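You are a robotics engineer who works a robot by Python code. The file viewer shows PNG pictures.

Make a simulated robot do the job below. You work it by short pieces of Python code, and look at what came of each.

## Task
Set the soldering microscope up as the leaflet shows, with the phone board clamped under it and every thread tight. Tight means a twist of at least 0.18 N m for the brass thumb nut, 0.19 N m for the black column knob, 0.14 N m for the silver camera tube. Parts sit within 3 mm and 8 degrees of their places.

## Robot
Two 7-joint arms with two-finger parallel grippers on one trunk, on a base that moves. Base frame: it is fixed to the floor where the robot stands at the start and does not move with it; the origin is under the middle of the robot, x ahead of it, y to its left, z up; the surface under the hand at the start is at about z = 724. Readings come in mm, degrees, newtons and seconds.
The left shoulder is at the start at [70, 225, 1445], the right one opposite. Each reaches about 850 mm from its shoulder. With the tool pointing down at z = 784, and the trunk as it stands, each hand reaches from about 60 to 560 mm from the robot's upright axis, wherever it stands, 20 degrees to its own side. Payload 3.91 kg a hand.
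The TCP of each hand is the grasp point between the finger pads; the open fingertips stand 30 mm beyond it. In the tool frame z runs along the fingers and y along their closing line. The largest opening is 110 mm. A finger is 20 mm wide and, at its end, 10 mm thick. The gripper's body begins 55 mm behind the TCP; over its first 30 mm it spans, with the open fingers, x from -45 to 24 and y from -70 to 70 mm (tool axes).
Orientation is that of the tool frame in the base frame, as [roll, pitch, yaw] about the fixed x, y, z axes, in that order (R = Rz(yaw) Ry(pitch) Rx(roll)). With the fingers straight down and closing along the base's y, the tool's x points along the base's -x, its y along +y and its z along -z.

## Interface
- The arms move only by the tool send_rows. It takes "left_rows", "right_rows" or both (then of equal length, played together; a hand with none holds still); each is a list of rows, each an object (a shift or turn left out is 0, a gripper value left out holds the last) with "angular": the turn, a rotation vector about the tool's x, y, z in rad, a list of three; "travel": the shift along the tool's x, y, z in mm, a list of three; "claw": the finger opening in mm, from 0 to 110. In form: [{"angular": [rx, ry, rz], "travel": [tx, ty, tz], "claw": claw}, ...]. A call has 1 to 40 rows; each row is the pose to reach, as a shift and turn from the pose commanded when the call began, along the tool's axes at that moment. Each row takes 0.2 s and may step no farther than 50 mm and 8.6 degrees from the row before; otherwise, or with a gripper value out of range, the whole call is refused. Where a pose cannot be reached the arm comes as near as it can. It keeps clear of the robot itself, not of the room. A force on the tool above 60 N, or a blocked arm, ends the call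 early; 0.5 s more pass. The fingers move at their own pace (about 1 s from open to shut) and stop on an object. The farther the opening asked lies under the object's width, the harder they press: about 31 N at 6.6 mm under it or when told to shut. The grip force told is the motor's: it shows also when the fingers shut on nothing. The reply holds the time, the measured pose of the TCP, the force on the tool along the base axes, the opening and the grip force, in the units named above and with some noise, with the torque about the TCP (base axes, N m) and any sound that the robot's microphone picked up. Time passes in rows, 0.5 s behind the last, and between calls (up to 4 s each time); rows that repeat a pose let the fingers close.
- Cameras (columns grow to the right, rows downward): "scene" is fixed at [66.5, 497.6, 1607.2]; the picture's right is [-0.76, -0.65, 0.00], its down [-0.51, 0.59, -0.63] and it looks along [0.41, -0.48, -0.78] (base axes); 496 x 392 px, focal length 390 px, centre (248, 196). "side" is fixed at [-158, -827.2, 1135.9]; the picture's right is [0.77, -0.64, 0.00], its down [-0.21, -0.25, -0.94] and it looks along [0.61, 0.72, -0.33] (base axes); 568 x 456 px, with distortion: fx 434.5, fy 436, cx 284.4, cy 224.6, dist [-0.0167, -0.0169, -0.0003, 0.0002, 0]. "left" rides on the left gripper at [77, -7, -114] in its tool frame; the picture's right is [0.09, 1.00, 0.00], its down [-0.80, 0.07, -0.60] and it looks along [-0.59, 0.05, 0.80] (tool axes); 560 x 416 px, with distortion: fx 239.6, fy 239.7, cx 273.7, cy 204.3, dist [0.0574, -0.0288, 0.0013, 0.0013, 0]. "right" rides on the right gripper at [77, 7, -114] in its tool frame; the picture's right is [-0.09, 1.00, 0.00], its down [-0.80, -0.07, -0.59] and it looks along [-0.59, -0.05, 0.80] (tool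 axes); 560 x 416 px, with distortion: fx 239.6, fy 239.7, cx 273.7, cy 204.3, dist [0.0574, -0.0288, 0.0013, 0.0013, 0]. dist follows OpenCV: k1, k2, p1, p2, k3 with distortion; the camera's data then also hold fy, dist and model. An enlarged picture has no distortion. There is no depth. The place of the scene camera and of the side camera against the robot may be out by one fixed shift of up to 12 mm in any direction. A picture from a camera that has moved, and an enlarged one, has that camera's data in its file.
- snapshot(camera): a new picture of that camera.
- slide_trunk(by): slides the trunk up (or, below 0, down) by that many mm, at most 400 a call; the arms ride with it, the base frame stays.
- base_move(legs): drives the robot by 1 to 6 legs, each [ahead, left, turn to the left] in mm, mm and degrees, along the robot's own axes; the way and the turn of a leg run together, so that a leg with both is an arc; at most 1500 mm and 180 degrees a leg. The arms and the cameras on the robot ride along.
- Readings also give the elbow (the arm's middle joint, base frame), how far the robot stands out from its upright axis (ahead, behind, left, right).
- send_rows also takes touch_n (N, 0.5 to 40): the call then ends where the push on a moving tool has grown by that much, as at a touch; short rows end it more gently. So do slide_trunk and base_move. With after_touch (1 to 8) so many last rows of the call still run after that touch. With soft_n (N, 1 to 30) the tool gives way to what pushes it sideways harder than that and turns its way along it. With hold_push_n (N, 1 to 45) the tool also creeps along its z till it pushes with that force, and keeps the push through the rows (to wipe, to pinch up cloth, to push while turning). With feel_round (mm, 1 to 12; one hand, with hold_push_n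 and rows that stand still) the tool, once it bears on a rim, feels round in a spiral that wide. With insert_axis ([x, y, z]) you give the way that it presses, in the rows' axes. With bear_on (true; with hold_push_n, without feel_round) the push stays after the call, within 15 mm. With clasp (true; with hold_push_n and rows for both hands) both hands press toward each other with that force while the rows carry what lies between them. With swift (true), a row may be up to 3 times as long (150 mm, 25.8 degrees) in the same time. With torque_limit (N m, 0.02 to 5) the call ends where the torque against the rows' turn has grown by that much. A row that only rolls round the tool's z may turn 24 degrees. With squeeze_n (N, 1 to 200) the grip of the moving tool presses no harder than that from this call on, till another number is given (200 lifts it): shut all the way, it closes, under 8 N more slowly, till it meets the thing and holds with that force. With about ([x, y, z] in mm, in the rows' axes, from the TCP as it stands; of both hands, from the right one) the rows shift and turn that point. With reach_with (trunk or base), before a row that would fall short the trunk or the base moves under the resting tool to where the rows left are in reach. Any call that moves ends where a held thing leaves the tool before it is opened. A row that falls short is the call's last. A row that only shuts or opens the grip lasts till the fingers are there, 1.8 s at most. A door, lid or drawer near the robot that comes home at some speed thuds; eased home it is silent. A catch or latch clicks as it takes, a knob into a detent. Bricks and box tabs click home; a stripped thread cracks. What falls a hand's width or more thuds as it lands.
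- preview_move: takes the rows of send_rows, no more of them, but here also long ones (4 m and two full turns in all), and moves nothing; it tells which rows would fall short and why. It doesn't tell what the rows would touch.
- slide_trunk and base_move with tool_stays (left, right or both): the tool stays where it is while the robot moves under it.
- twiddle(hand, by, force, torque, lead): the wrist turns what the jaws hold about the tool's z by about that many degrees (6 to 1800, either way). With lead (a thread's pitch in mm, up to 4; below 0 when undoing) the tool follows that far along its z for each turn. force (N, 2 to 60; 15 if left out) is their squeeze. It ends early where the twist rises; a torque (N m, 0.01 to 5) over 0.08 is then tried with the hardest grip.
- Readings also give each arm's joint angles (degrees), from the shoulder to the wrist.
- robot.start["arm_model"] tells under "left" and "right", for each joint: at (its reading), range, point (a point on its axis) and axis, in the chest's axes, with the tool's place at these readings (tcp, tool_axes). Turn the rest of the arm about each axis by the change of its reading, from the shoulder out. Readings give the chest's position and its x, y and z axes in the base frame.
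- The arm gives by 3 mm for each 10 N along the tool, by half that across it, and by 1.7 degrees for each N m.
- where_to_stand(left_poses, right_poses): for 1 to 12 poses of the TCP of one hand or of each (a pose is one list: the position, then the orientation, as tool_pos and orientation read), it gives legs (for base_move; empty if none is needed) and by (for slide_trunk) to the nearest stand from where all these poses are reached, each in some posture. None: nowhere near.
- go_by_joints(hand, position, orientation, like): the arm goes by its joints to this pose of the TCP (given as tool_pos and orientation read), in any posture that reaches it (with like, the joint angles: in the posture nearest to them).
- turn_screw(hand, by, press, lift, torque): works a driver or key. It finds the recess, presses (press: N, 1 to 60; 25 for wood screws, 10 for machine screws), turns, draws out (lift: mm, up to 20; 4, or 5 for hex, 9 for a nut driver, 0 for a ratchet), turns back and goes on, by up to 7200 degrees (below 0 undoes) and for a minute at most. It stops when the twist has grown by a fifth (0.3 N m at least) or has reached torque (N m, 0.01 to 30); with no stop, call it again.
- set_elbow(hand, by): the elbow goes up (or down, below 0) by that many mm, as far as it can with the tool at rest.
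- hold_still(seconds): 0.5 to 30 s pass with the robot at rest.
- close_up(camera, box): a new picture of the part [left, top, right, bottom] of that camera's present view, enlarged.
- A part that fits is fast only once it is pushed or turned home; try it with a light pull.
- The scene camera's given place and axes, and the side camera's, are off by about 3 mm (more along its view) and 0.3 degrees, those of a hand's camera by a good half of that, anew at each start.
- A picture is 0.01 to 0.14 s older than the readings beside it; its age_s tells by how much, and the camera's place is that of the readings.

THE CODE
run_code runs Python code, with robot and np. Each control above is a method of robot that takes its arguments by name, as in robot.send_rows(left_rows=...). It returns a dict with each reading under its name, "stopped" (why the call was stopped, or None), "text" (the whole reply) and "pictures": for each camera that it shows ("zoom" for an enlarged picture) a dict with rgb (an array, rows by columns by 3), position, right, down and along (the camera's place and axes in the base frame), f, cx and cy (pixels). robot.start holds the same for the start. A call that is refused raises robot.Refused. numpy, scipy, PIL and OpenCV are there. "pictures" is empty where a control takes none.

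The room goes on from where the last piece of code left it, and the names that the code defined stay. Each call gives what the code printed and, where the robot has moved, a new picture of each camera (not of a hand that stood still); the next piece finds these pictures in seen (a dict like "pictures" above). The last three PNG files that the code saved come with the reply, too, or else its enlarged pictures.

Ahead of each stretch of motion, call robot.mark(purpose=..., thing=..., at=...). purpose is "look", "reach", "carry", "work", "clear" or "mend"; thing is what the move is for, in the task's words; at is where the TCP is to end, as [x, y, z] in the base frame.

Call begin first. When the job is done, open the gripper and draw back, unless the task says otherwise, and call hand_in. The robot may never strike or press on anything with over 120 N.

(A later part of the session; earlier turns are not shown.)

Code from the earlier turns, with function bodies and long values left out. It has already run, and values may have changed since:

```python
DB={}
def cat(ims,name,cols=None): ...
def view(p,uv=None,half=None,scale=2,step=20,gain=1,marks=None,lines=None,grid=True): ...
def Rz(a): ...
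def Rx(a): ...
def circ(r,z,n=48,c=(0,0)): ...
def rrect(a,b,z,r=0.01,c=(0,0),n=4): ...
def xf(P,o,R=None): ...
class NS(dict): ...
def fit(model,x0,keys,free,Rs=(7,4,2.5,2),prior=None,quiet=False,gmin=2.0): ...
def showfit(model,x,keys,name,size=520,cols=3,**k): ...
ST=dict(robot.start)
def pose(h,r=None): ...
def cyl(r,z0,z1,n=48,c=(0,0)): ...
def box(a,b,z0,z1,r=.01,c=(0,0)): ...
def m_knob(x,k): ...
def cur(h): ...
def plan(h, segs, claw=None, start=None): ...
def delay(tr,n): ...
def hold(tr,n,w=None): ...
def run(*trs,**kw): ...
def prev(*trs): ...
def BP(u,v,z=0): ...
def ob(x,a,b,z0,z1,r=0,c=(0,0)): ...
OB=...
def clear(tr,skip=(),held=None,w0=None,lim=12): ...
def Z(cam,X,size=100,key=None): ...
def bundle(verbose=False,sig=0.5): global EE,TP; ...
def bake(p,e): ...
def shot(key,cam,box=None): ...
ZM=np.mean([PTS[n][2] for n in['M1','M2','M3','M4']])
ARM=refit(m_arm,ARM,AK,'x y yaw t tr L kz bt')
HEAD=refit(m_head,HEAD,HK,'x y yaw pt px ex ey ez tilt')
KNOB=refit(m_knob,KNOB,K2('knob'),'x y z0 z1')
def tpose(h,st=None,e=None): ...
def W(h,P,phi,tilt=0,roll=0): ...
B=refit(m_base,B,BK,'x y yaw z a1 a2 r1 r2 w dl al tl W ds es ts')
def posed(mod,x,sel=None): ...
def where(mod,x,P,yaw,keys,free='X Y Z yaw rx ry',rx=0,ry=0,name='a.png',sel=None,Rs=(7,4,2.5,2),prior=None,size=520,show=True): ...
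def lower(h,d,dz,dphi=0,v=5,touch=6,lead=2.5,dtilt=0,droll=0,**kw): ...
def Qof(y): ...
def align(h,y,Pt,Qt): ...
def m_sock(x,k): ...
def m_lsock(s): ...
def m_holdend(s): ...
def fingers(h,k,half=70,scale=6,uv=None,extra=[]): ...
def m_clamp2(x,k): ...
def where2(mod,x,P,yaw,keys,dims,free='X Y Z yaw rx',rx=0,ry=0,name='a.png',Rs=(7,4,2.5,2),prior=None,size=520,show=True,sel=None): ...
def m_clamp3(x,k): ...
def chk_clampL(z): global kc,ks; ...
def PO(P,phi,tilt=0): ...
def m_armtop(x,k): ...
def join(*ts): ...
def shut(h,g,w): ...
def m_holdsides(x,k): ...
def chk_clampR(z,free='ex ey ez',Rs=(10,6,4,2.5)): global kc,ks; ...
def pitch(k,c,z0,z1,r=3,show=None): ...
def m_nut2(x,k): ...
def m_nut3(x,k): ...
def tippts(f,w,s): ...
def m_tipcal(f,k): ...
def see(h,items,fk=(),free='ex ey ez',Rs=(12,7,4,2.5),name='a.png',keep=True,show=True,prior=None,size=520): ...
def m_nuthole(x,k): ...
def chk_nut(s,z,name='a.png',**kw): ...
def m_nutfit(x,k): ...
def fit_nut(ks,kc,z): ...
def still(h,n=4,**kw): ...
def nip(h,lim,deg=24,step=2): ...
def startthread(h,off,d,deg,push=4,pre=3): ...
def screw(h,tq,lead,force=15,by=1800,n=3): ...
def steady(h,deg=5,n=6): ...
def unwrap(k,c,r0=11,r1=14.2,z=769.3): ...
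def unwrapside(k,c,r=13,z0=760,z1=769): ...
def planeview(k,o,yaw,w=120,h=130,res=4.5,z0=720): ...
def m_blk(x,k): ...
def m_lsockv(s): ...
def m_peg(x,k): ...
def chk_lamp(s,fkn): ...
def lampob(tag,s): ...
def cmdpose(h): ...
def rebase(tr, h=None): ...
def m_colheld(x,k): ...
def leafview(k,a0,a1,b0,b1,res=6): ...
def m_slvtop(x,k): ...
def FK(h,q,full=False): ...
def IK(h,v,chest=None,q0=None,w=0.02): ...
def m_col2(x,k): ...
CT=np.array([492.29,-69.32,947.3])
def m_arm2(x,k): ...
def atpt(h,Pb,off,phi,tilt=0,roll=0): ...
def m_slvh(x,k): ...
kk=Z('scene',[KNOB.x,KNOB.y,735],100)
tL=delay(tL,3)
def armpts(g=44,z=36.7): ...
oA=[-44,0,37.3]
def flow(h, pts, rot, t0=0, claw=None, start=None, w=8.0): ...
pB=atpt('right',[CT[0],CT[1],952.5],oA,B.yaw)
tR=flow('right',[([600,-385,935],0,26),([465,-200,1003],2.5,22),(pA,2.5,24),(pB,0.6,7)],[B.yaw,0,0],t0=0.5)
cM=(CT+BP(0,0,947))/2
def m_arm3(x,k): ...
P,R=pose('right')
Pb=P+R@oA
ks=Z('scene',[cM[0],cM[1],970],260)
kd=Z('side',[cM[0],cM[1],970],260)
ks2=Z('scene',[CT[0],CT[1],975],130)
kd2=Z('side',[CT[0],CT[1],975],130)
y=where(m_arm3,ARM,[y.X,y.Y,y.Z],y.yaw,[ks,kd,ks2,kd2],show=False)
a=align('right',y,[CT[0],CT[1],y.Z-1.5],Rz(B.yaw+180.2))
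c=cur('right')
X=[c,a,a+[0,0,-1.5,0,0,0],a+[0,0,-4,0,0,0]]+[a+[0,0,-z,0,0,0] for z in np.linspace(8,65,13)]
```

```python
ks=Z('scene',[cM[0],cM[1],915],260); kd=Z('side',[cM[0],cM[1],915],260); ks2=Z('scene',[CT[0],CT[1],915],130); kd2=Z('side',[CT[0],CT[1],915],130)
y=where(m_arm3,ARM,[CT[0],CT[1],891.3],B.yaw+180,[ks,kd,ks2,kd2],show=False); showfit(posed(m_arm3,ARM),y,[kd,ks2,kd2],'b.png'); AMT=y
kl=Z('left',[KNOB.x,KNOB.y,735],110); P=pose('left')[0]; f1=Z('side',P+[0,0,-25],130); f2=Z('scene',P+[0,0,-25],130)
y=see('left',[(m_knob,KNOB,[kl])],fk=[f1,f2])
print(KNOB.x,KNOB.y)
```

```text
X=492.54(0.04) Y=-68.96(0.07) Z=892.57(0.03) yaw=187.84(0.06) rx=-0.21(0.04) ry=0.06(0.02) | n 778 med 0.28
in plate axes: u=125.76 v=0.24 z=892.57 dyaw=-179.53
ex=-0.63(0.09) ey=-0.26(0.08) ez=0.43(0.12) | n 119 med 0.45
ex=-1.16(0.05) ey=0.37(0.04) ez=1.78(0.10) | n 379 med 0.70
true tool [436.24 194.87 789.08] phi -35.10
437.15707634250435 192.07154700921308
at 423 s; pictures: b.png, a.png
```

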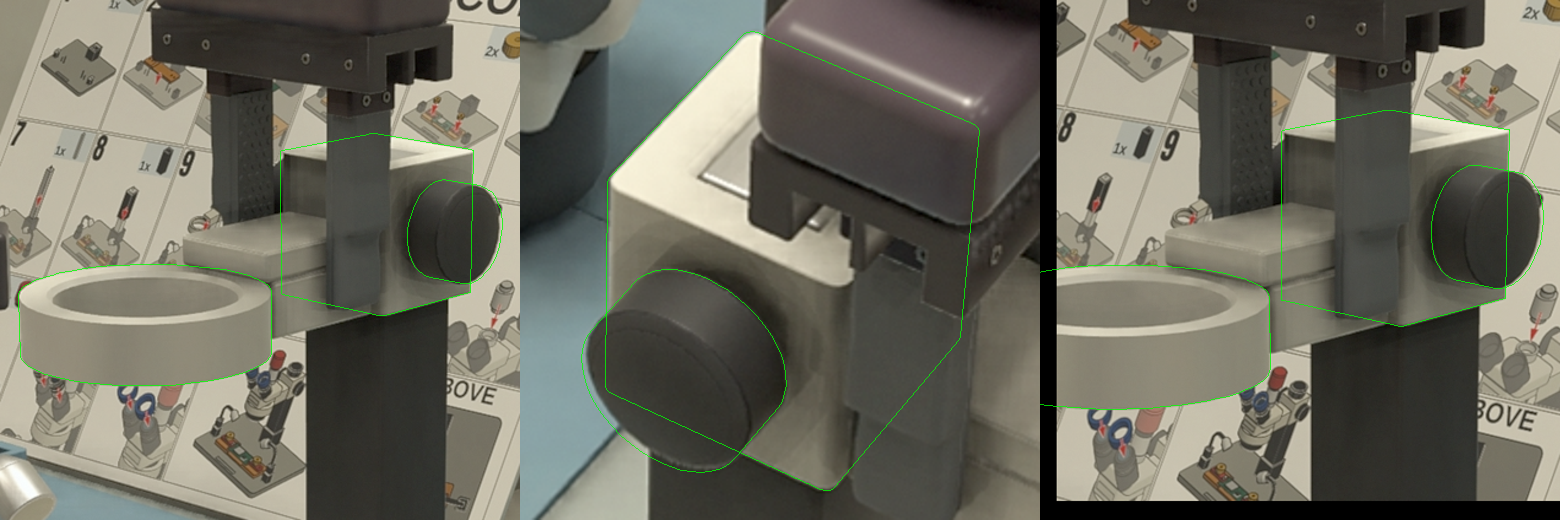

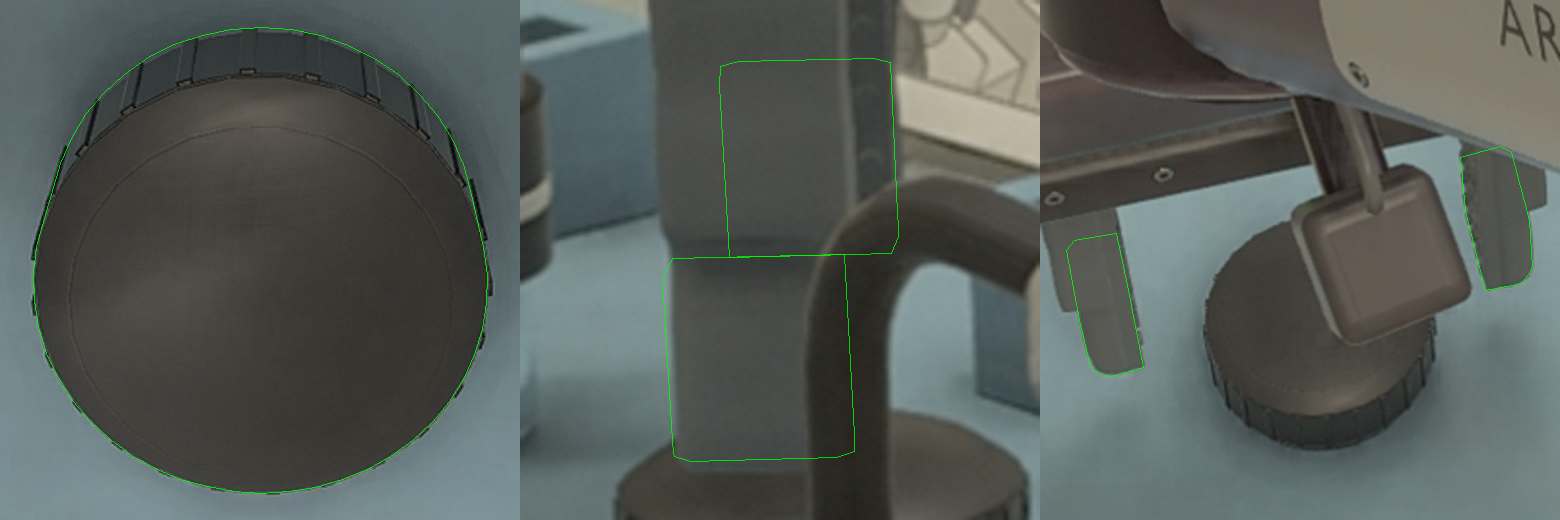

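```python
y=see('left',[],fk=[f1,f2],show=False); bake(DB[kl],EE[('left',ST['time'])])
kk2=Z('side',[KNOB.x,KNOB.y,735],100)
def m_knob2(x,k):
    T=lambda P:xf(P,[x.x,x.y,0])
    S=[('hull',T(np.r_[cyl(x.r,x.z0,x.z1),circ(x.r*.85,x.t),circ(x.r2,ZM)]))]
    if k.startswith('left'): S.append(('loop',T(circ(x.r,x.z1))))
    return S
K2=fit(m_knob2,KNOB,[kl,kk,kk2],'x y r z0 z1 t',prior=dict(x=2,y=2,r=1,z0=2,z1=2,t=2)); showfit(m_knob2,K2,[kl,kk,kk2],'a.png')
```

```text
ex=-0.65(0.09) ey=-0.25(0.08) ez=0.46(0.12) | n 119 med 0.45
true tool [436.75 194.25 787.76] phi -35.10
x=437.64(0.06) y=191.49(0.04) r=24.19(0.02) z0=729.79(0.16) z1=742.08(0.14) t=745.42(0.12) | n 682 med 0.40
at 423 s; pictures: a.png
```

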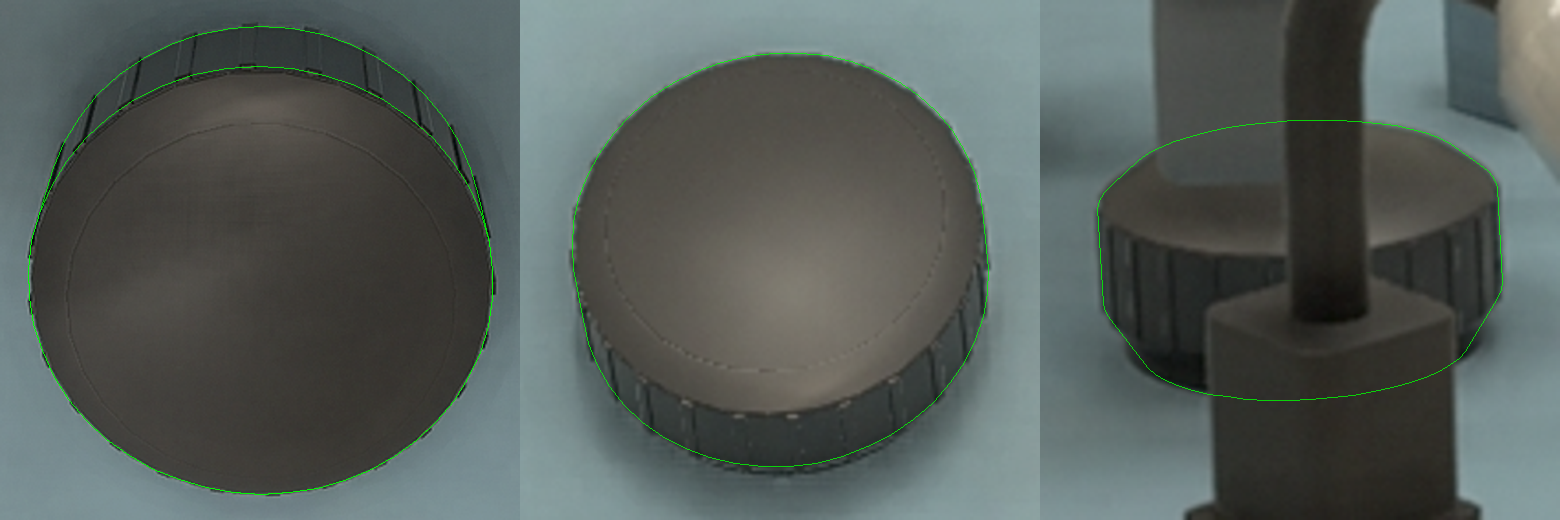

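```python
KNOB.update(x=K2.x,y=K2.y,r=K2.r,z0=K2.z0,z1=K2.z1,t=K2.t)
AB=dict(x=AMT.X,y=AMT.Y,yaw=B.yaw+180.3)
OB['mBlock']=ob(AB,54,54,892,949,2); OB['mKnobs']=ob(AB,37.5,96,904,942,2); OB['mBridge']=ob(AB,59,43.5,892,926.3,1,(56.5,0)); OB['mRing']=ob(AB,90.4,90.4,892,914.8,45.2,(125.3,0))
c=cur('right')
hH=W('right',[HEAD.x,HEAD.y,859],HEAD.yaw); hH[:3]=[HEAD.x-.5,HEAD.y+.5,860]
tR=flow('right',[(c[:3]+[0,0,48],0,24),([560,-200,975],1.2,38),([HEAD.x-3,HEAD.y,925],2.5,38),(hH,2.5,25)],[HEAD.yaw,0,0],t0=4,claw=[(6,110)])
tR=delay(tR,2); tR['W'][0]=68
clear(tR,lim=15)
gK=W('left',[KNOB.x,KNOB.y,756.5],-35); oK=[0,0,33.7]
t1=plan('left',[(gK,0,16)]); t1=hold(t1,1); t1=hold(t1,1,36)
t2=flow('left',[([445,170,860],0,35),([485,20,1001],2.5,38),([CT[0],CT[1],1001],2.2,28),([CT[0],CT[1],998.5],.8,3)],[-87,0,0],t0=1,start=gK,w=6)
tL=join(t1,t2); OB.pop('knob',None)
clear(tL,held=np.r_[cyl(24.5,11,28),circ(20,33.7)],lim=15); prev(tL,tR); print(len(tL['W']),len(tR['W']))
```

```text
turn ends at row 15.8, way at 15.4
clear right 18 rows {'mBlock': (-2.7, 8), 'mBridge': (10.0, 1), 'mKnobs': (4.0, 9), 'col': (-0.9, 8), 'colstud': (2.9, 8), 'headE': (5.4, 16), 'head': (8.1, 17)}
turn ends at row 12.2, way at 15.3
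clear left 22 rows {'table': (3.1, 4), 'held:table': (-0.6, 4), 'held:colstud': (6.3, 19)}
22 rows: every row is in reach
22 18
at 423 s; pictures: scene, side
```

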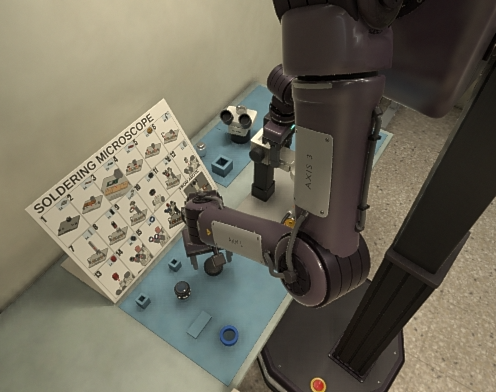

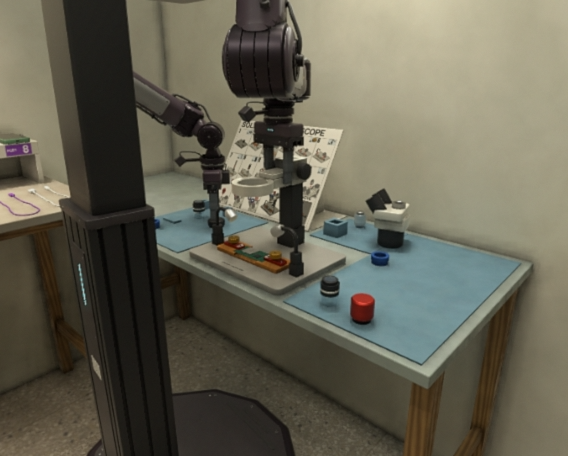

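```python
tR=flow('right',[(c[:3]+[0,0,80],0,32),([HEAD.x,HEAD.y,935],1.7,38),(hH,1.9,25)],[HEAD.yaw,0,0],t0=3.2,claw=[(6,110)])
tR=delay(tR,2); tR['W'][0]=68
clear(tR,lim=25); print(np.round(tR['X'][:,:4])); prev(tL,tR)
```

```text
turn ends at row 15.0, way at 16.3
clear right 19 rows {'colstud': (1.9, 8), 'slvm': (19.7, 1), 'mBlock': (9.1, 9), 'mKnobs': (15.6, 4), 'mBridge': (10.0, 1), 'col': (14.4, 9), 'headE': (13.8, 19), 'head': (8.9, 19)}
[[ 448.  -75.  929.    8.]
 [ 448.  -75.  929.    8.]
 [ 448.  -75.  929.    8.]
 [ 448.  -75.  935.    8.]
 [ 448.  -75.  960.    8.]
 [ 448.  -75.  990.    8.]
 [ 453.  -78. 1006.    7.]
 [ 474.  -90. 1001.    4.]
 [ 505. -106.  993.   -3.]
 [ 537. -123.  983.  -10.]
 [ 568. -139.  974.  -18.]
 [ 599. -156.  965.  -26.]
 [ 630. -173.  956.  -34.]
 [ 661. -189.  947.  -41.]
 [ 689. -204.  939.  -49.]
 [ 702. -211.  927.  -57.]
 [ 703. -211.  906.  -63.]
 [ 703. -211.  882.  -67.]
 [ 703. -211.  864.  -67.]
 [ 703. -211.  860.  -67.]]
22 rows: every row is in reach
at 423 s; pictures: scene, side
```

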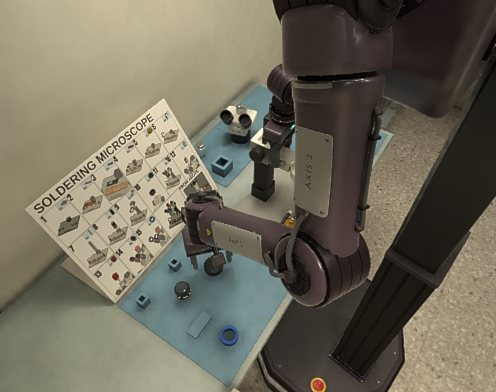

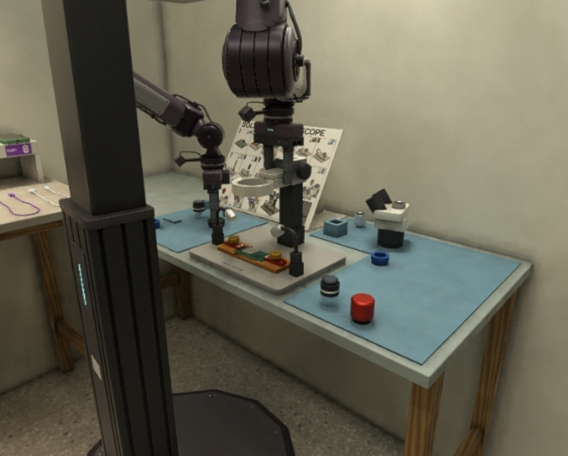

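```python
t3=flow('right',[(c[:3]+[0,0,80],0,32),([560,-140,1005],1.7,38),([HEAD.x,HEAD.y,935],2.1,38),(hH,1.9,25)],[HEAD.yaw,0,0],t0=3.2,claw=[(6,110)])
n=len(t1['W']); tR=delay(t3,n); tR['W'][n-1]=68
clear(tR,lim=25); prev(tL,tR); print(tL['W'],tR['W'])
robot.mark(purpose='carry',thing='black column knob',at=[float(CT[0]),float(CT[1]),998.5])
r=run(tL,tR)
ks=Z('scene',[CT[0],CT[1],965],130); kd=Z('side',[CT[0],CT[1],965],130); kl=Z('left',[CT[0],CT[1],965],130)
cat([view(DB[k],scale=1,grid=False,gain=1.4) for k in(ks,kd,kl)],'a.png',3)
```

```text
turn ends at row 15.0, way at 16.6
clear right 23 rows {'col': (22.3, 5), 'colstud': (16.5, 12), 'slvm': (15.7, 1), 'mBlock': (7.3, 1), 'mKnobs': (15.6, 7), 'mBridge': (1.0, 5), 'headE': (13.8, 23), 'head': (8.9, 23)}
23 rows: every row is in reach
[None, None, None, None, None, 36, None, None, None, None, None, None, None, None, None, None, None, None, None, None, None, None] [None, None, None, None, None, 68, None, None, None, None, None, None, 110, None, None, None, None, None, None, None, None, None, None]
t=430.3 stop=None
 left P[492.2, -73.1, 998.8] O[-180.0, -0.3, 93.3] F[0.7, 0.0, -0.9] T[-0.02, -0.03, -0.02] w=46.7 g=30.7 q[-9, 2, -36, 109, -19, -101, -32]
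 right P[702.0, -209.6, 857.9] O[179.8, -0.2, 113.2] F[-0.4, -0.8, -0.3] T[-0.02, 0.03, 0.03] w=109.7 g=0.1 q[20, -3, -11, 54, -4, -74, 82] 
 chest [180.1, -71.6, 1445.7] ["left joints allow a turn about the tool's z of: [90.0, -10.0]", "right joints allow a turn about the tool's z of: [50.0, -360.0]", 'stops so far: 2']
 err left [-0.09 -3.78  0.3   0.3  -0.3  -0.  ]
 err right [-0.86  1.47 -2.1  -0.06 -0.2   0.2 ]
at 430 s; pictures: scene, right, left, side, a.png
```

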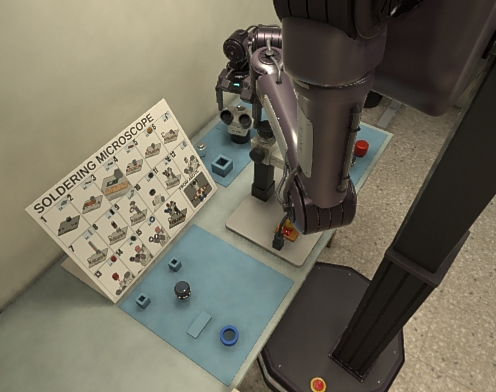

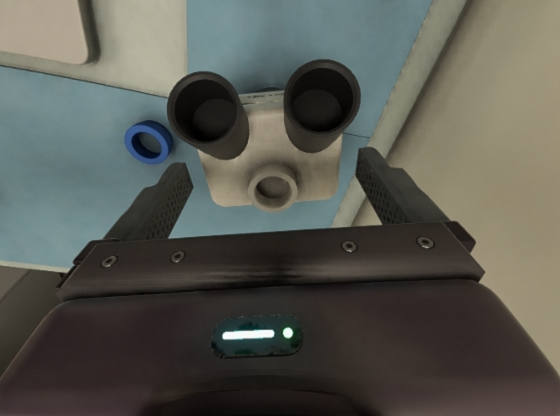

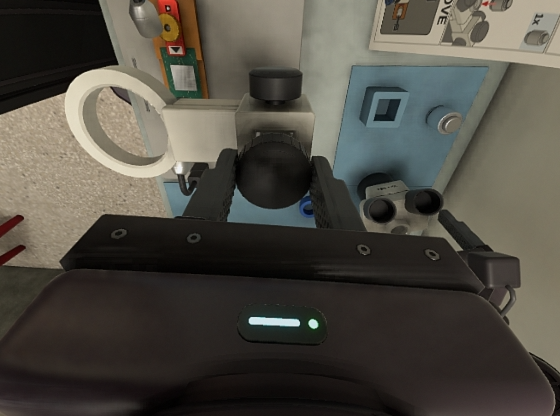

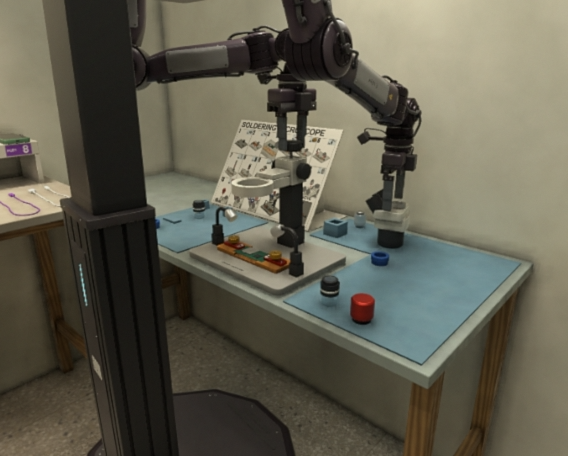

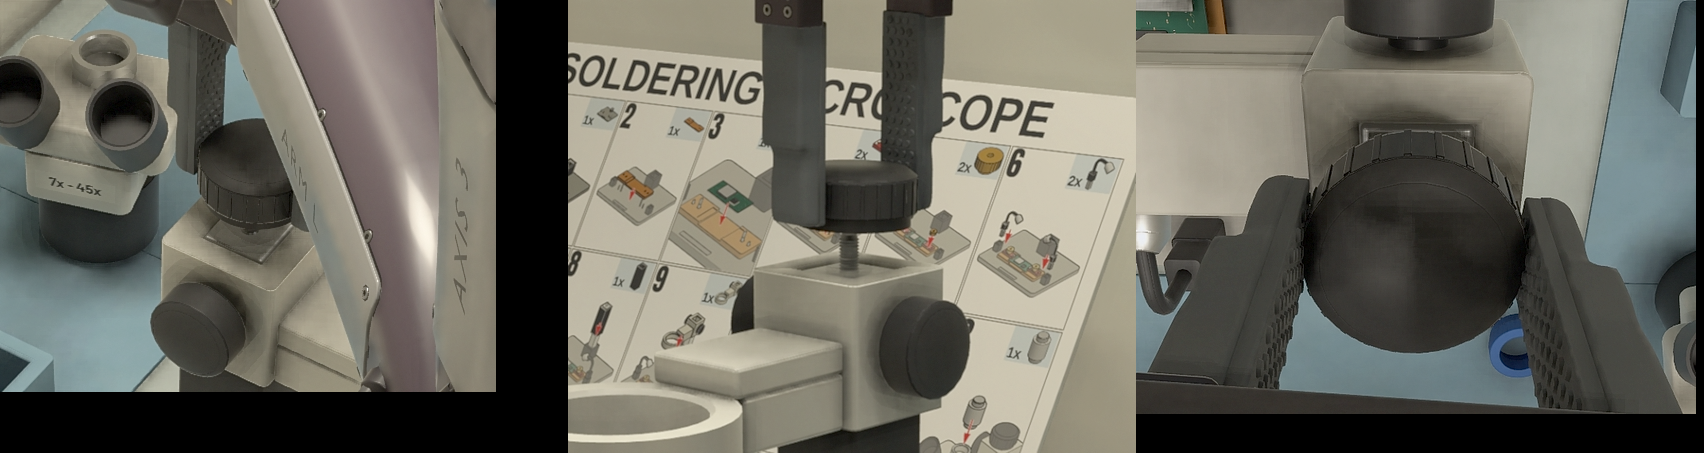

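```python
def m_knob3(x,k):
    T=lambda P:xf(P,[x.x,x.y,0]); P,R=pose('left'); 
    return [('hull',T(np.r_[cyl(x.r,x.z0,x.z1),circ(x.r*.85,x.t)]),lambda X,q,p:X[:,2]>x.z0+1.5),('hull',T(cyl(x.r2,ZM,x.z0)),lambda X,q,p:X[:,2]<ZM+.1)]
P,R=pose('left'); f1=Z('side',P+[0,0,-25],130)
def m_blk(x,k):
    T=lambda P:xf(P,[x.x,x.y,0],x.yaw); L=lambda X:(X-[x.x,x.y,0])@Rz(x.yaw)
    return [('loop',T(rrect(54.1,54.1,x.t,2)),lambda X,q,p:L(X)[:,1]<-8),('hull',T(xf(cyl(18.73,-32.07,-47.8),[0,0,x.t-26],Rx(-90)))),('loop',T(circ(45.18,x.t-34.26,64,(125.27,0))),lambda X,q,p:(L(X)[:,0]>100)&(L(X)[:,1]<20))]
ksA=Z('scene',[cM[0],cM[1],915],260); kdA=Z('side',[cM[0],cM[1],915],260); ksB=Z('scene',[CT[0],CT[1],915],130); kdB=Z('side',[CT[0],CT[1],915],130)
AMT=where(m_arm3,ARM,[AMT.X,AMT.Y,AMT.Z],AMT.yaw,[ksA,kdA,ksB,kdB],show=False)
def m_stud(x,k): return [('hull',xf(cyl(x.r,948,961),[x.x,x.y,0]),lambda X,q,p:(X[:,2]>950.5)&(X[:,2]<957.5))]
sd=fit(m_stud,dict(x=CT[0],y=CT[1],r=3.7),[kd],'x y r',Rs=(4,2.5,2),prior=dict(x=1,y=1,r=.5))
klw=shot('klw','left')
BK=NS(x=AMT.X,y=AMT.Y,yaw=AMT.yaw,t=AMT.Z+56.36)
e=see('left',[(m_blk,BK,[kl,klw])],fk=[f1],name='b.png')
Pt,Rt=tpose('left')
y=where2(m_knob3,KNOB,Pt+Rt@oK,0,[ks,kd,kl],'r2',free='X Y Z rx ry')
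print('knob-stud',y.X-CT[0],y.Y-CT[1],'in tool',(np.array([y.X,y.Y,y.Z])-Pt)@Rt)
```

```text
X=491.82(0.05) Y=-69.20(0.08) Z=892.48(0.03) yaw=187.71(0.06) rx=0.09(0.04) ry=0.37(0.02) | n 803 med 0.32
in plate axes: u=125.02 v=0.10 z=892.48 dyaw=-179.65
x=491.74(0.99) y=-69.03(1.14) r=3.50(0.09) | n 15 med 0.09
Traceback (most recent call last):
  File "code136", line 14, in <module>
    e=see('left',[(m_blk,BK,[kl,klw])],fk=[f1],name='b.png')
  File "code70", line 15, in see
    keys=list(dict.fromkeys([k for it in items for k in it[2]])); P,Rt=pose(h); w=ST[h+'_grip_width']
              ~~~~~~~~~~~~~^^^^^^^^^^^^^^^^^^^^^^^^^^^^^^^^^^^^
TypeError: unhashable type: 'dict'
at 430 s; pictures: 715_zoom.png, 717_zoom.png, 719_zoom.png
```

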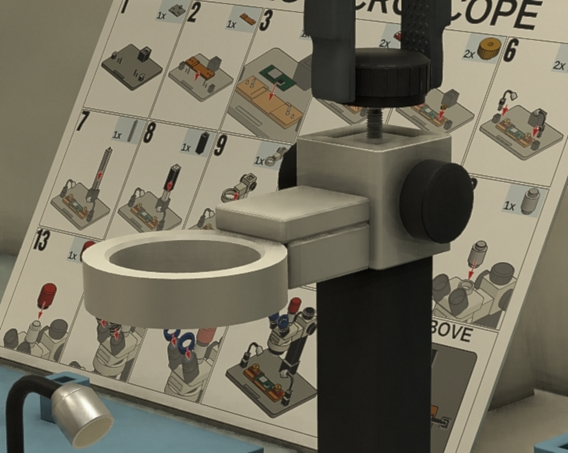

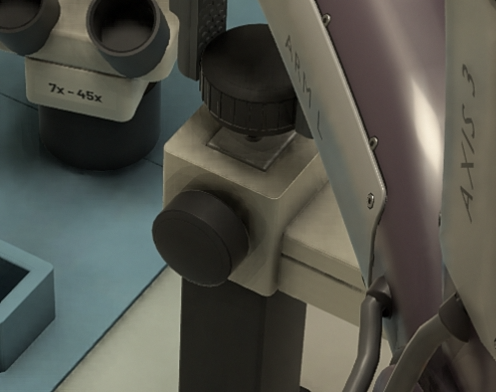

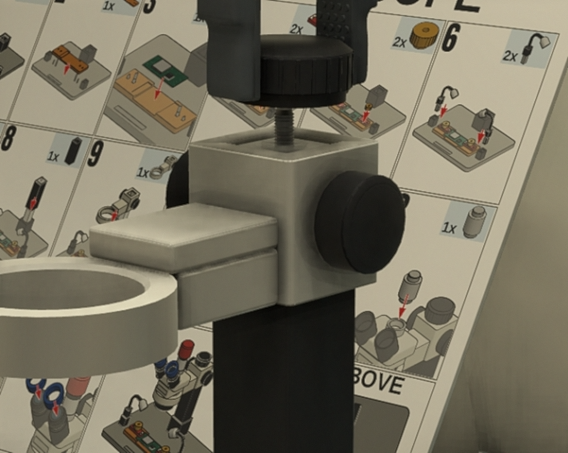

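```python
CT[:2]=[491.6,-69.25]
BK=NS(x=CT[0],y=CT[1],yaw=AMT.yaw,t=AMT.Z+56.36)
e=see('left',[(m_blk,BK,[kl,'klw'])],fk=[f1],name='b.png')
Pt,Rt=tpose('left')
y=where2(m_knob3,KNOB,Pt+Rt@oK,0,[ks,kd,kl],'r2',free='X Y Z rx ry')
print('knob-stud',y.X-CT[0],y.Y-CT[1],'in tool',(np.array([y.X,y.Y,y.Z])-Pt)@Rt)
```

```text
ex=-2.15(0.43) ey=-0.30(0.49) ez=0.80(0.14) | n 83 med 0.28
ex=-0.68(0.03) ey=1.21(0.03) ez=0.60(0.09) | n 414 med 0.43
true tool [491.52 -71.89 999.4 ] phi -86.70
X=491.04(0.05) Y=-72.37(0.05) Z=965.64(0.04) rx=-0.40(0.19) ry=1.76(0.19) r2=21.81(0.05) | n 378 med 0.49
in plate axes: u=123.85 v=-2.95 z=965.64 dyaw=-7.36
knob-stud -0.5573563136329085 -3.11995167439963 in tool [-0.63 -0.5  33.76]
at 430 s; pictures: b.png, a.png
```

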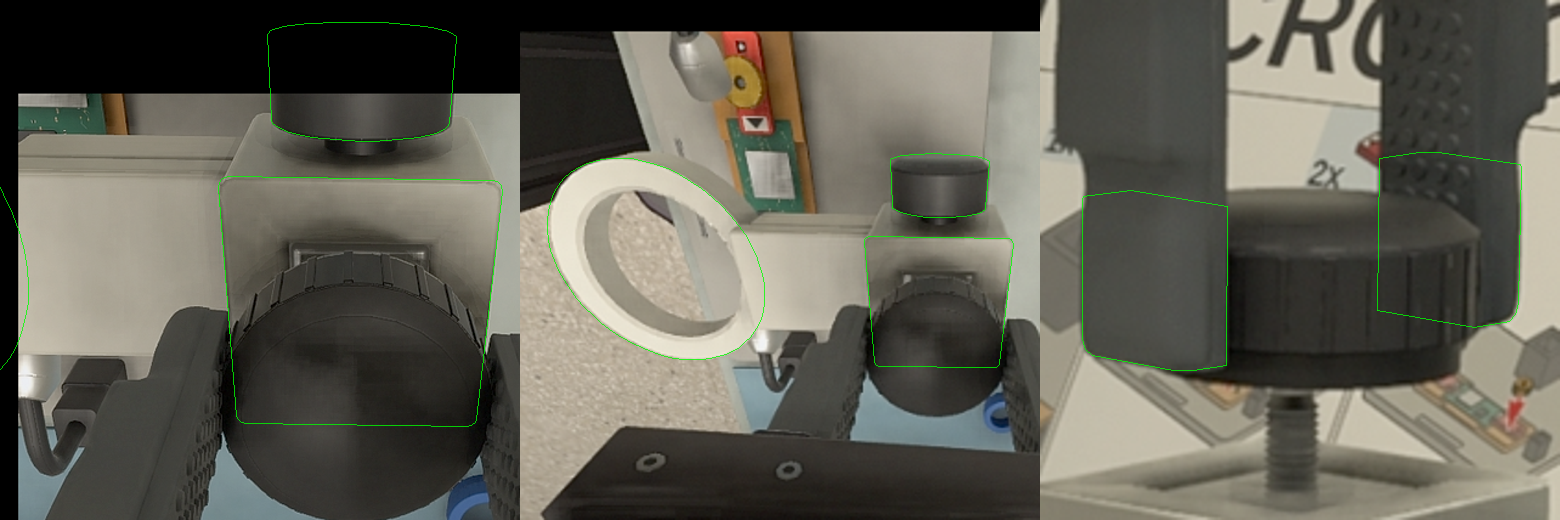

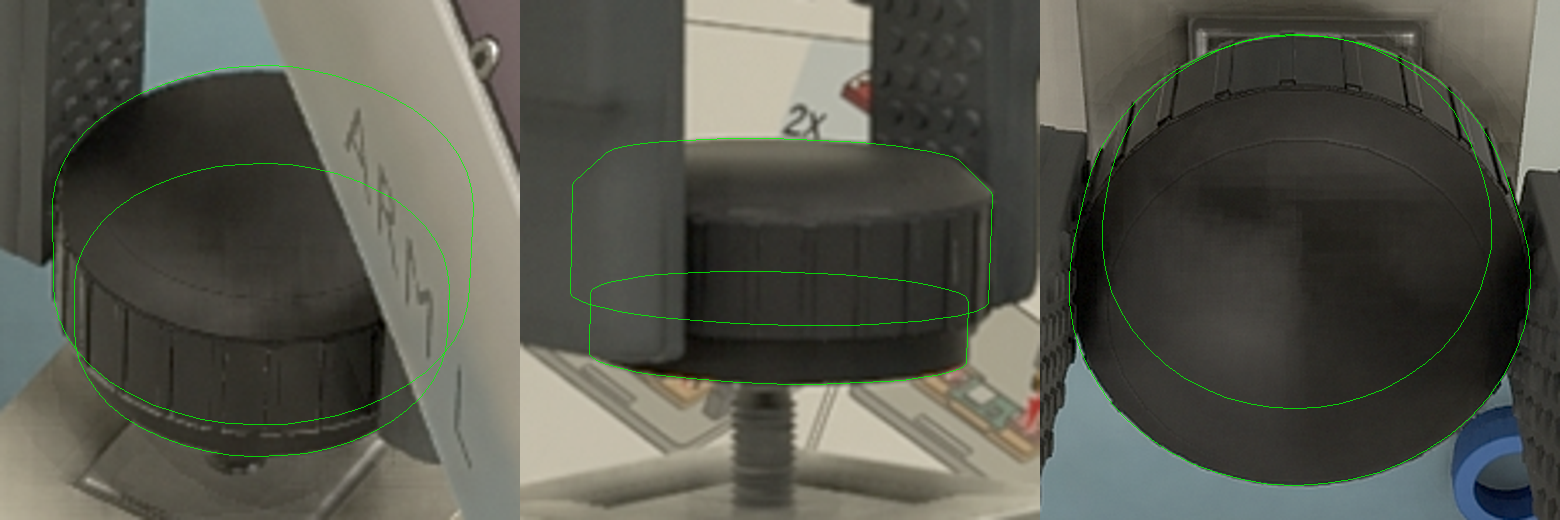

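```python
robot.mark(purpose='carry',thing='black column knob',at=[float(CT[0]),float(CT[1]),992.])
r=lower('left',[0.4,2.8],10,v=1.5,touch=3,lead=2,dtilt=0.2)
ks=Z('scene',[CT[0],CT[1],965],130); kd=Z('side',[CT[0],CT[1],965],130); kl=Z('left',[CT[0],CT[1],965],130); shot('klw','left')
P,R=pose('left'); f1=Z('side',P+[0,0,-25],130)
e=see('left',[(m_blk,BK,[kl,'klw'])],fk=[f1],show=False)
Pt,Rt=tpose('left'); KNOB['r2']=21.8; KNOB['z0']=728.3
y=where(m_knob3,KNOB,Pt+Rt@oK,0,[ks,kd,kl],free='X Y Z')
print('knob-stud',y.X-CT[0],y.Y-CT[1],'in tool',(np.array([y.X,y.Y,y.Z])-Pt)@Rt)
```

```text
t=432.6 stop=stopped in row 7 (left hand): the force on the tool changed by as much as was asked; the commanded pose now lies on the row's line, as far along as the tool got
 left P[492.3, -68.8, 987.1] O[179.8, -0.4, 93.1] F[0.1, -0.1, 1.5] T[0.01, -0.1, 0.05] w=46.7 g=31.0 q[-9, 3, -36, 107, -19, -99, -32] 
 chest [179.9, -71.4, 1445.8] ["left joints allow a turn about the tool's z of: [100.0, -10.0]", 'stops so far: 2', "stopped in row 7 (left hand): the force on the tool changed by as much as was asked; the commanded pose now lies on the row's line, as far along as the tool got"]
 err left [-0.3  1.5 -1.7 -0.2 -0.3  0.2]
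ex=-0.76(0.49) ey=-0.41(0.57) ez=0.48(0.15) | n 82 med 0.28
ex=-0.68(0.03) ey=0.02(0.03) ez=0.39(0.07) | n 420 med 0.44
true tool [491.62 -68.78 987.49] phi -86.90
X=491.51(0.03) Y=-68.97(0.05) Z=953.90(0.05) | n 353 med 0.60
in plate axes: u=124.75 v=0.36 z=953.90 dyaw=-7.36
knob-stud -0.08914844152377555 0.279388175024053 in tool [-0.42 -0.24 33.59]
at 433 s; pictures: scene, left, side, a.png
```

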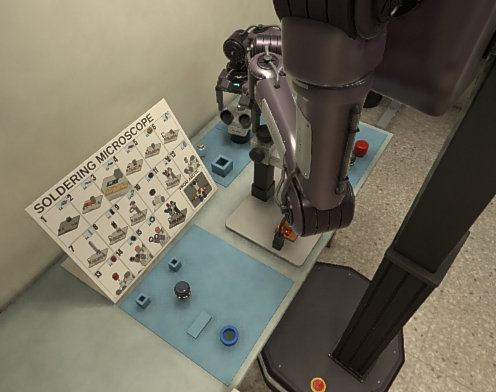

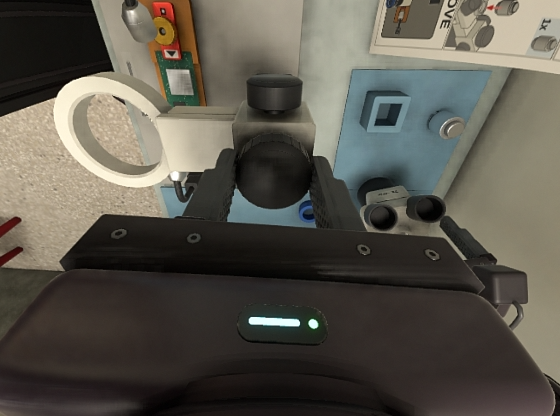

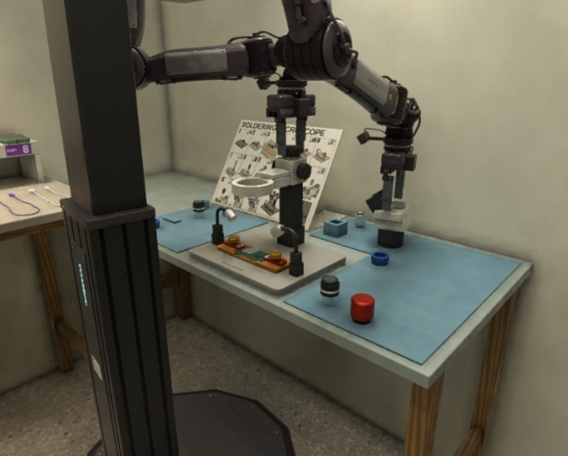

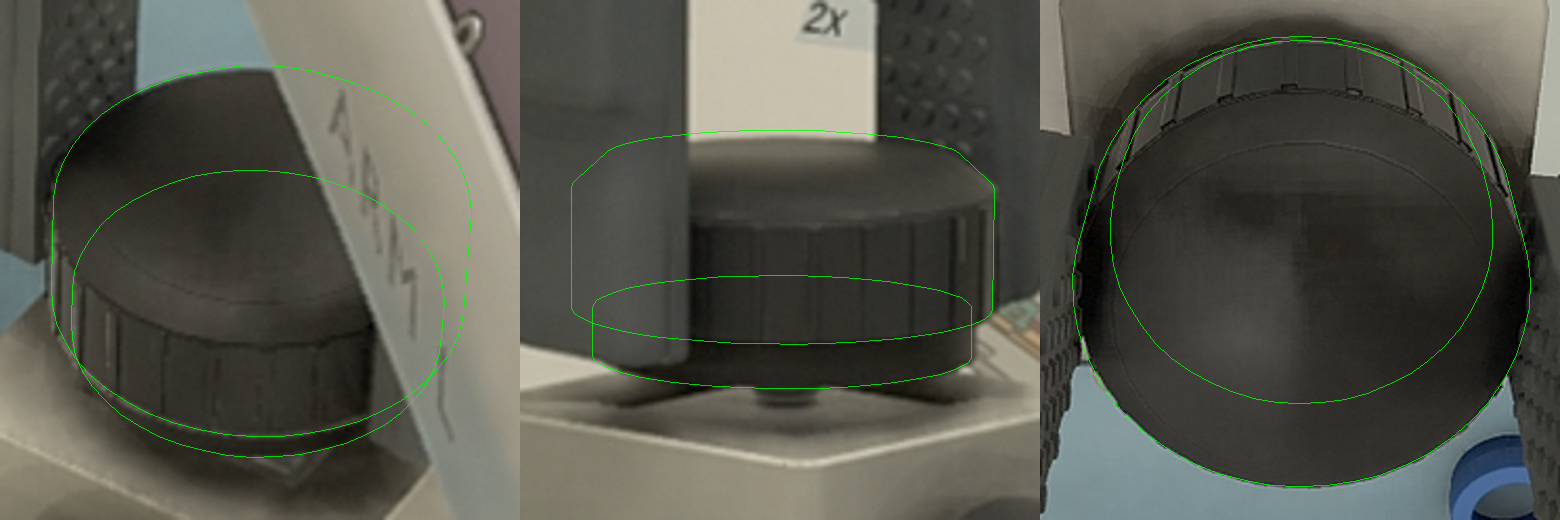

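```python
robot.mark(purpose='work',thing='black column knob',at=[float(CT[0]),float(CT[1]),982.])
r=startthread('left',[-0.3,-0.1],[0,0],95,push=4,pre=2)
kd=Z('side',[CT[0],CT[1],965],130); y=where(m_knob3,KNOB,[CT[0],CT[1],953.5],0,[kd],free='X Y Z',prior=dict(X=.3,Y=.3,Z=3),show=False)
r=screw('left',0.27,1.25,force=15,by=1800,n=1); print(r['text'][-500:])
kd=Z('side',[CT[0],CT[1],965],130); ks=Z('scene',[CT[0],CT[1],965],130); y=where(m_knob3,KNOB,[CT[0],CT[1],951],0,[kd,ks],free='X Y Z',prior=dict(X=.3,Y=.3,Z=3),Rs=(20,12,7,4,2))
```

```text
t=435.8 stop=None
 left P[492.6, -68.9, 987.4] O[179.7, -0.2, -2.1] F[-0.6, -0.7, 3.5] T[0.0, 0.04, 0.08] w=46.7 g=30.7 q[-10, -7, -24, 103, -58, -102, -102] 
 chest [179.6, -71.8, 1445.8] ["left joints allow a turn about the tool's z of: [10.0, -110.0]", 'stops so far: 2']
 err left [ 0.09  0.31  0.3  -0.2   0.2   0.1 ]
X=492.36(0.21) Y=-69.23(0.21) Z=952.79(0.08) | n 88 med 0.53
in plate axes: u=125.56 v=-0.01 z=952.79 dyaw=-7.36
t=501.2 stop=None
 left P[492.2, -69.0, 987.0] O[179.6, -0.2, 7.1] F[0.5, 0.1, -0.1] T[0.02, 0.01, 0.02] w=70.8 g=0.2 q[-10, 2, -33, 107, -28, -98, -113] 
 chest [180.1, -71.5, 1445.8] ['stops so far: 2', 'fingers rolled: 410.0', 'strokes: 7']
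rolled 410.0
0.31, 0.01, 0.13]
right_torque: [0.01, -0.03, 0.07]
right_grip_width: 109.7
right_gripper_force: 0.0
right_joint angles: [19.8, -2.8, -10.6, 54.1, -4.1, -73.8, 81.6]
right_elbow: [364.4, -279.0, 1170.8]
trunk travel left (down, up): [-940.0, 0.0]
robot x, y, heading: [175.1, -69.6, -0.0]
stands out: [596.0, 265.0, 291.0, 283.0]
chest position: [180.1, -71.5, 1445.8]
chest axes: [[1.0, 0.0016, -0.003], [-0.0016, 1.0, 0.0003], [0.003, -0.0003, 1.0]]
stops so far: 2
fingers rolled: 410.0
strokes: 7
X=496.40(0.09) Y=-63.34(0.10) Z=950.37(0.06) | n 144 med 0.50
in plate axes: u=130.32 v=5.32 z=950.37 dyaw=-7.36
at 501 s; pictures: scene, left, side, a.png
```

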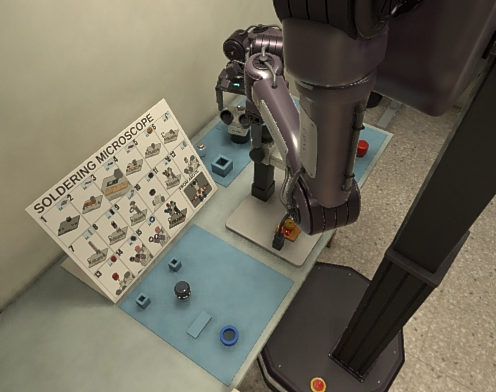

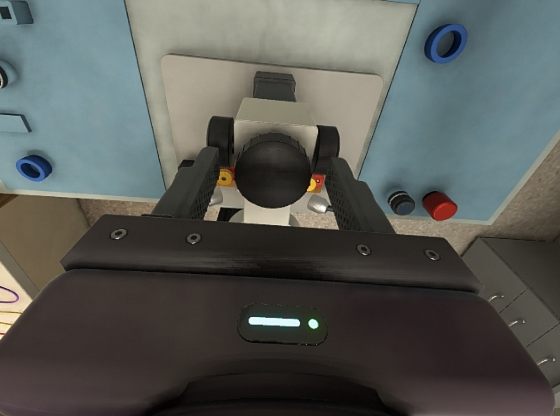

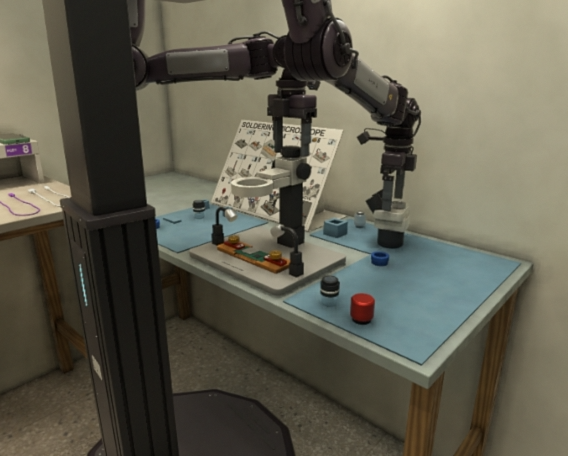

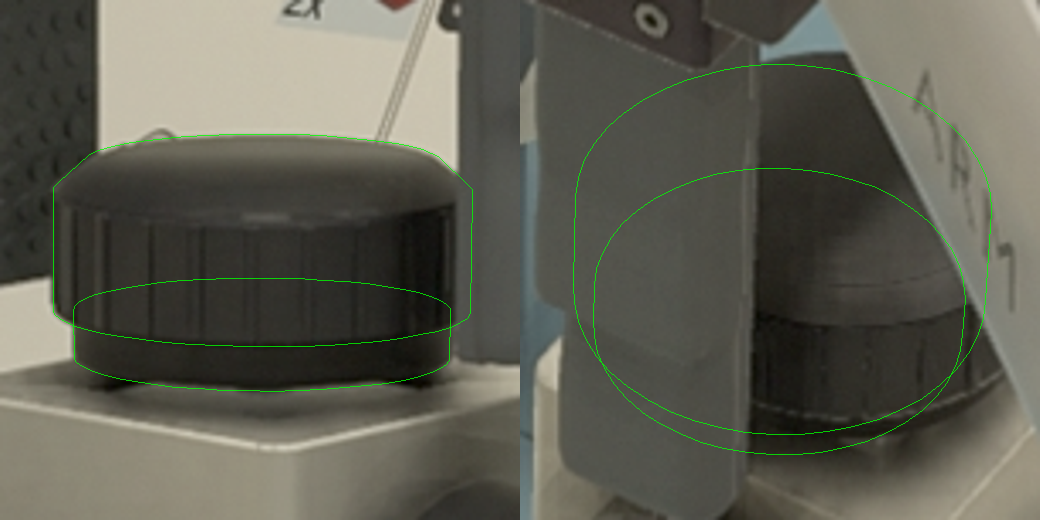

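```python
def knobz():
    kd=Z('side',[CT[0],CT[1],965],130); return where(m_knob3,KNOB,[CT[0],CT[1],951],0,[kd],free='Z',Rs=(12,7,4,2))
knobz()
r=screw('left',0.27,1.25,force=15,by=1800,n=1); print(r['text'][-200:])
y=knobz()
```

```text
Z=951.51(0.06) | n 100 med 0.79
in plate axes: u=124.80 v=0.07 z=951.51 dyaw=-7.36
t=566.1 stop=None
 left P[493.4, -70.1, 982.0] O[-179.9, 0.4, -53.0] F[-0.2, -0.1, -0.2] T[0.01, -0.01, 0.0] w=70.8 g=0.1 q[-10, -3, -27, 104, -47, -100, -160] 
 chest [180.3, -72.2, 1443.6] ['stops so far: 2', 'fingers rolled: 600.0', 'strokes: 7']
rolled 600.0
 [596.0, 265.0, 284.0, 283.0]
chest position: [180.3, -72.2, 1443.6]
chest axes: [[1.0, 0.0016, -0.003], [-0.0016, 1.0, 0.0004], [0.003, -0.0004, 1.0]]
stops so far: 2
fingers rolled: 600.0
strokes: 7
Z=949.48(0.07) | n 96 med 0.64
in plate axes: u=124.80 v=0.07 z=949.48 dyaw=-7.36
at 566 s; pictures: scene, left, side, a.png
```

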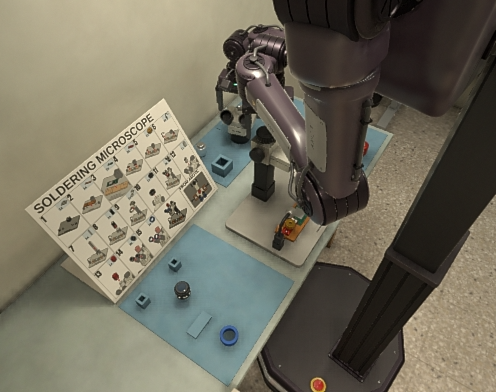

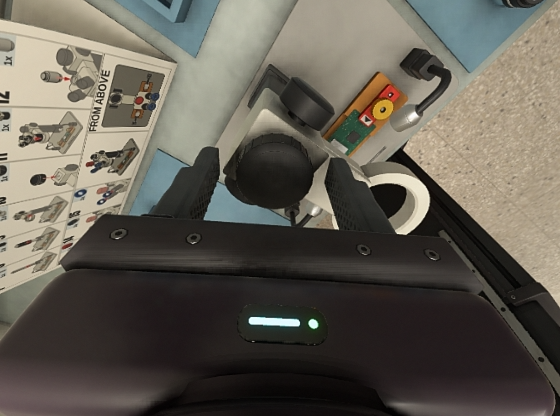

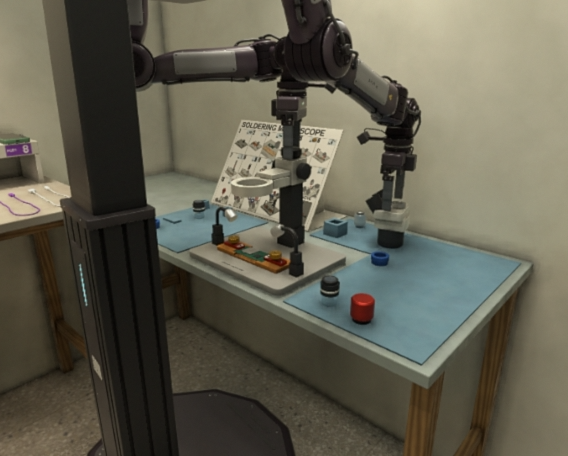

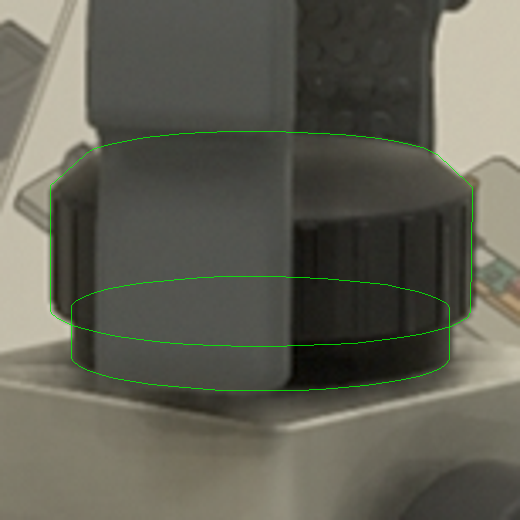

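```python
r=screw('left',0.27,1.25,force=15,by=720,n=1); print(r['text'][-400:])
y=knobz()
```

```text
t=616.3 stop=the twist at the wrist rose to the torque asked for
 left P[491.3, -68.9, 982.1] O[-179.2, 0.4, -28.3] F[-0.1, 0.0, 0.6] T[-0.02, -0.01, -0.02] w=70.7 g=0.0 q[-9, 0, -32, 105, -34, -100, -143] 
 chest [180.3, -72.1, 1443.3] ['stops so far: 2', 'fingers rolled: 322.0', 'strokes: 6', 'stopped: the twist at the wrist rose to the torque asked for']
rolled 322.0
1.7]
right_elbow: [365.0, -279.3, 1166.3]
trunk travel left (down, up): [-939.0, 1.0]
robot x, y, heading: [175.1, -69.6, -0.0]
stands out: [596.0, 265.0, 289.0, 283.0]
chest position: [180.3, -72.1, 1443.3]
chest axes: [[1.0, 0.0016, -0.003], [-0.0016, 1.0, 0.0003], [0.003, -0.0003, 1.0]]
stops so far: 2
fingers rolled: 322.0
strokes: 6
stopped: the twist at the wrist rose to the torque asked for
Z=948.09(0.07) | n 92 med 0.61
in plate axes: u=124.80 v=0.07 z=948.09 dyaw=-7.36
at 616 s; pictures: scene, left, side, a.png
```

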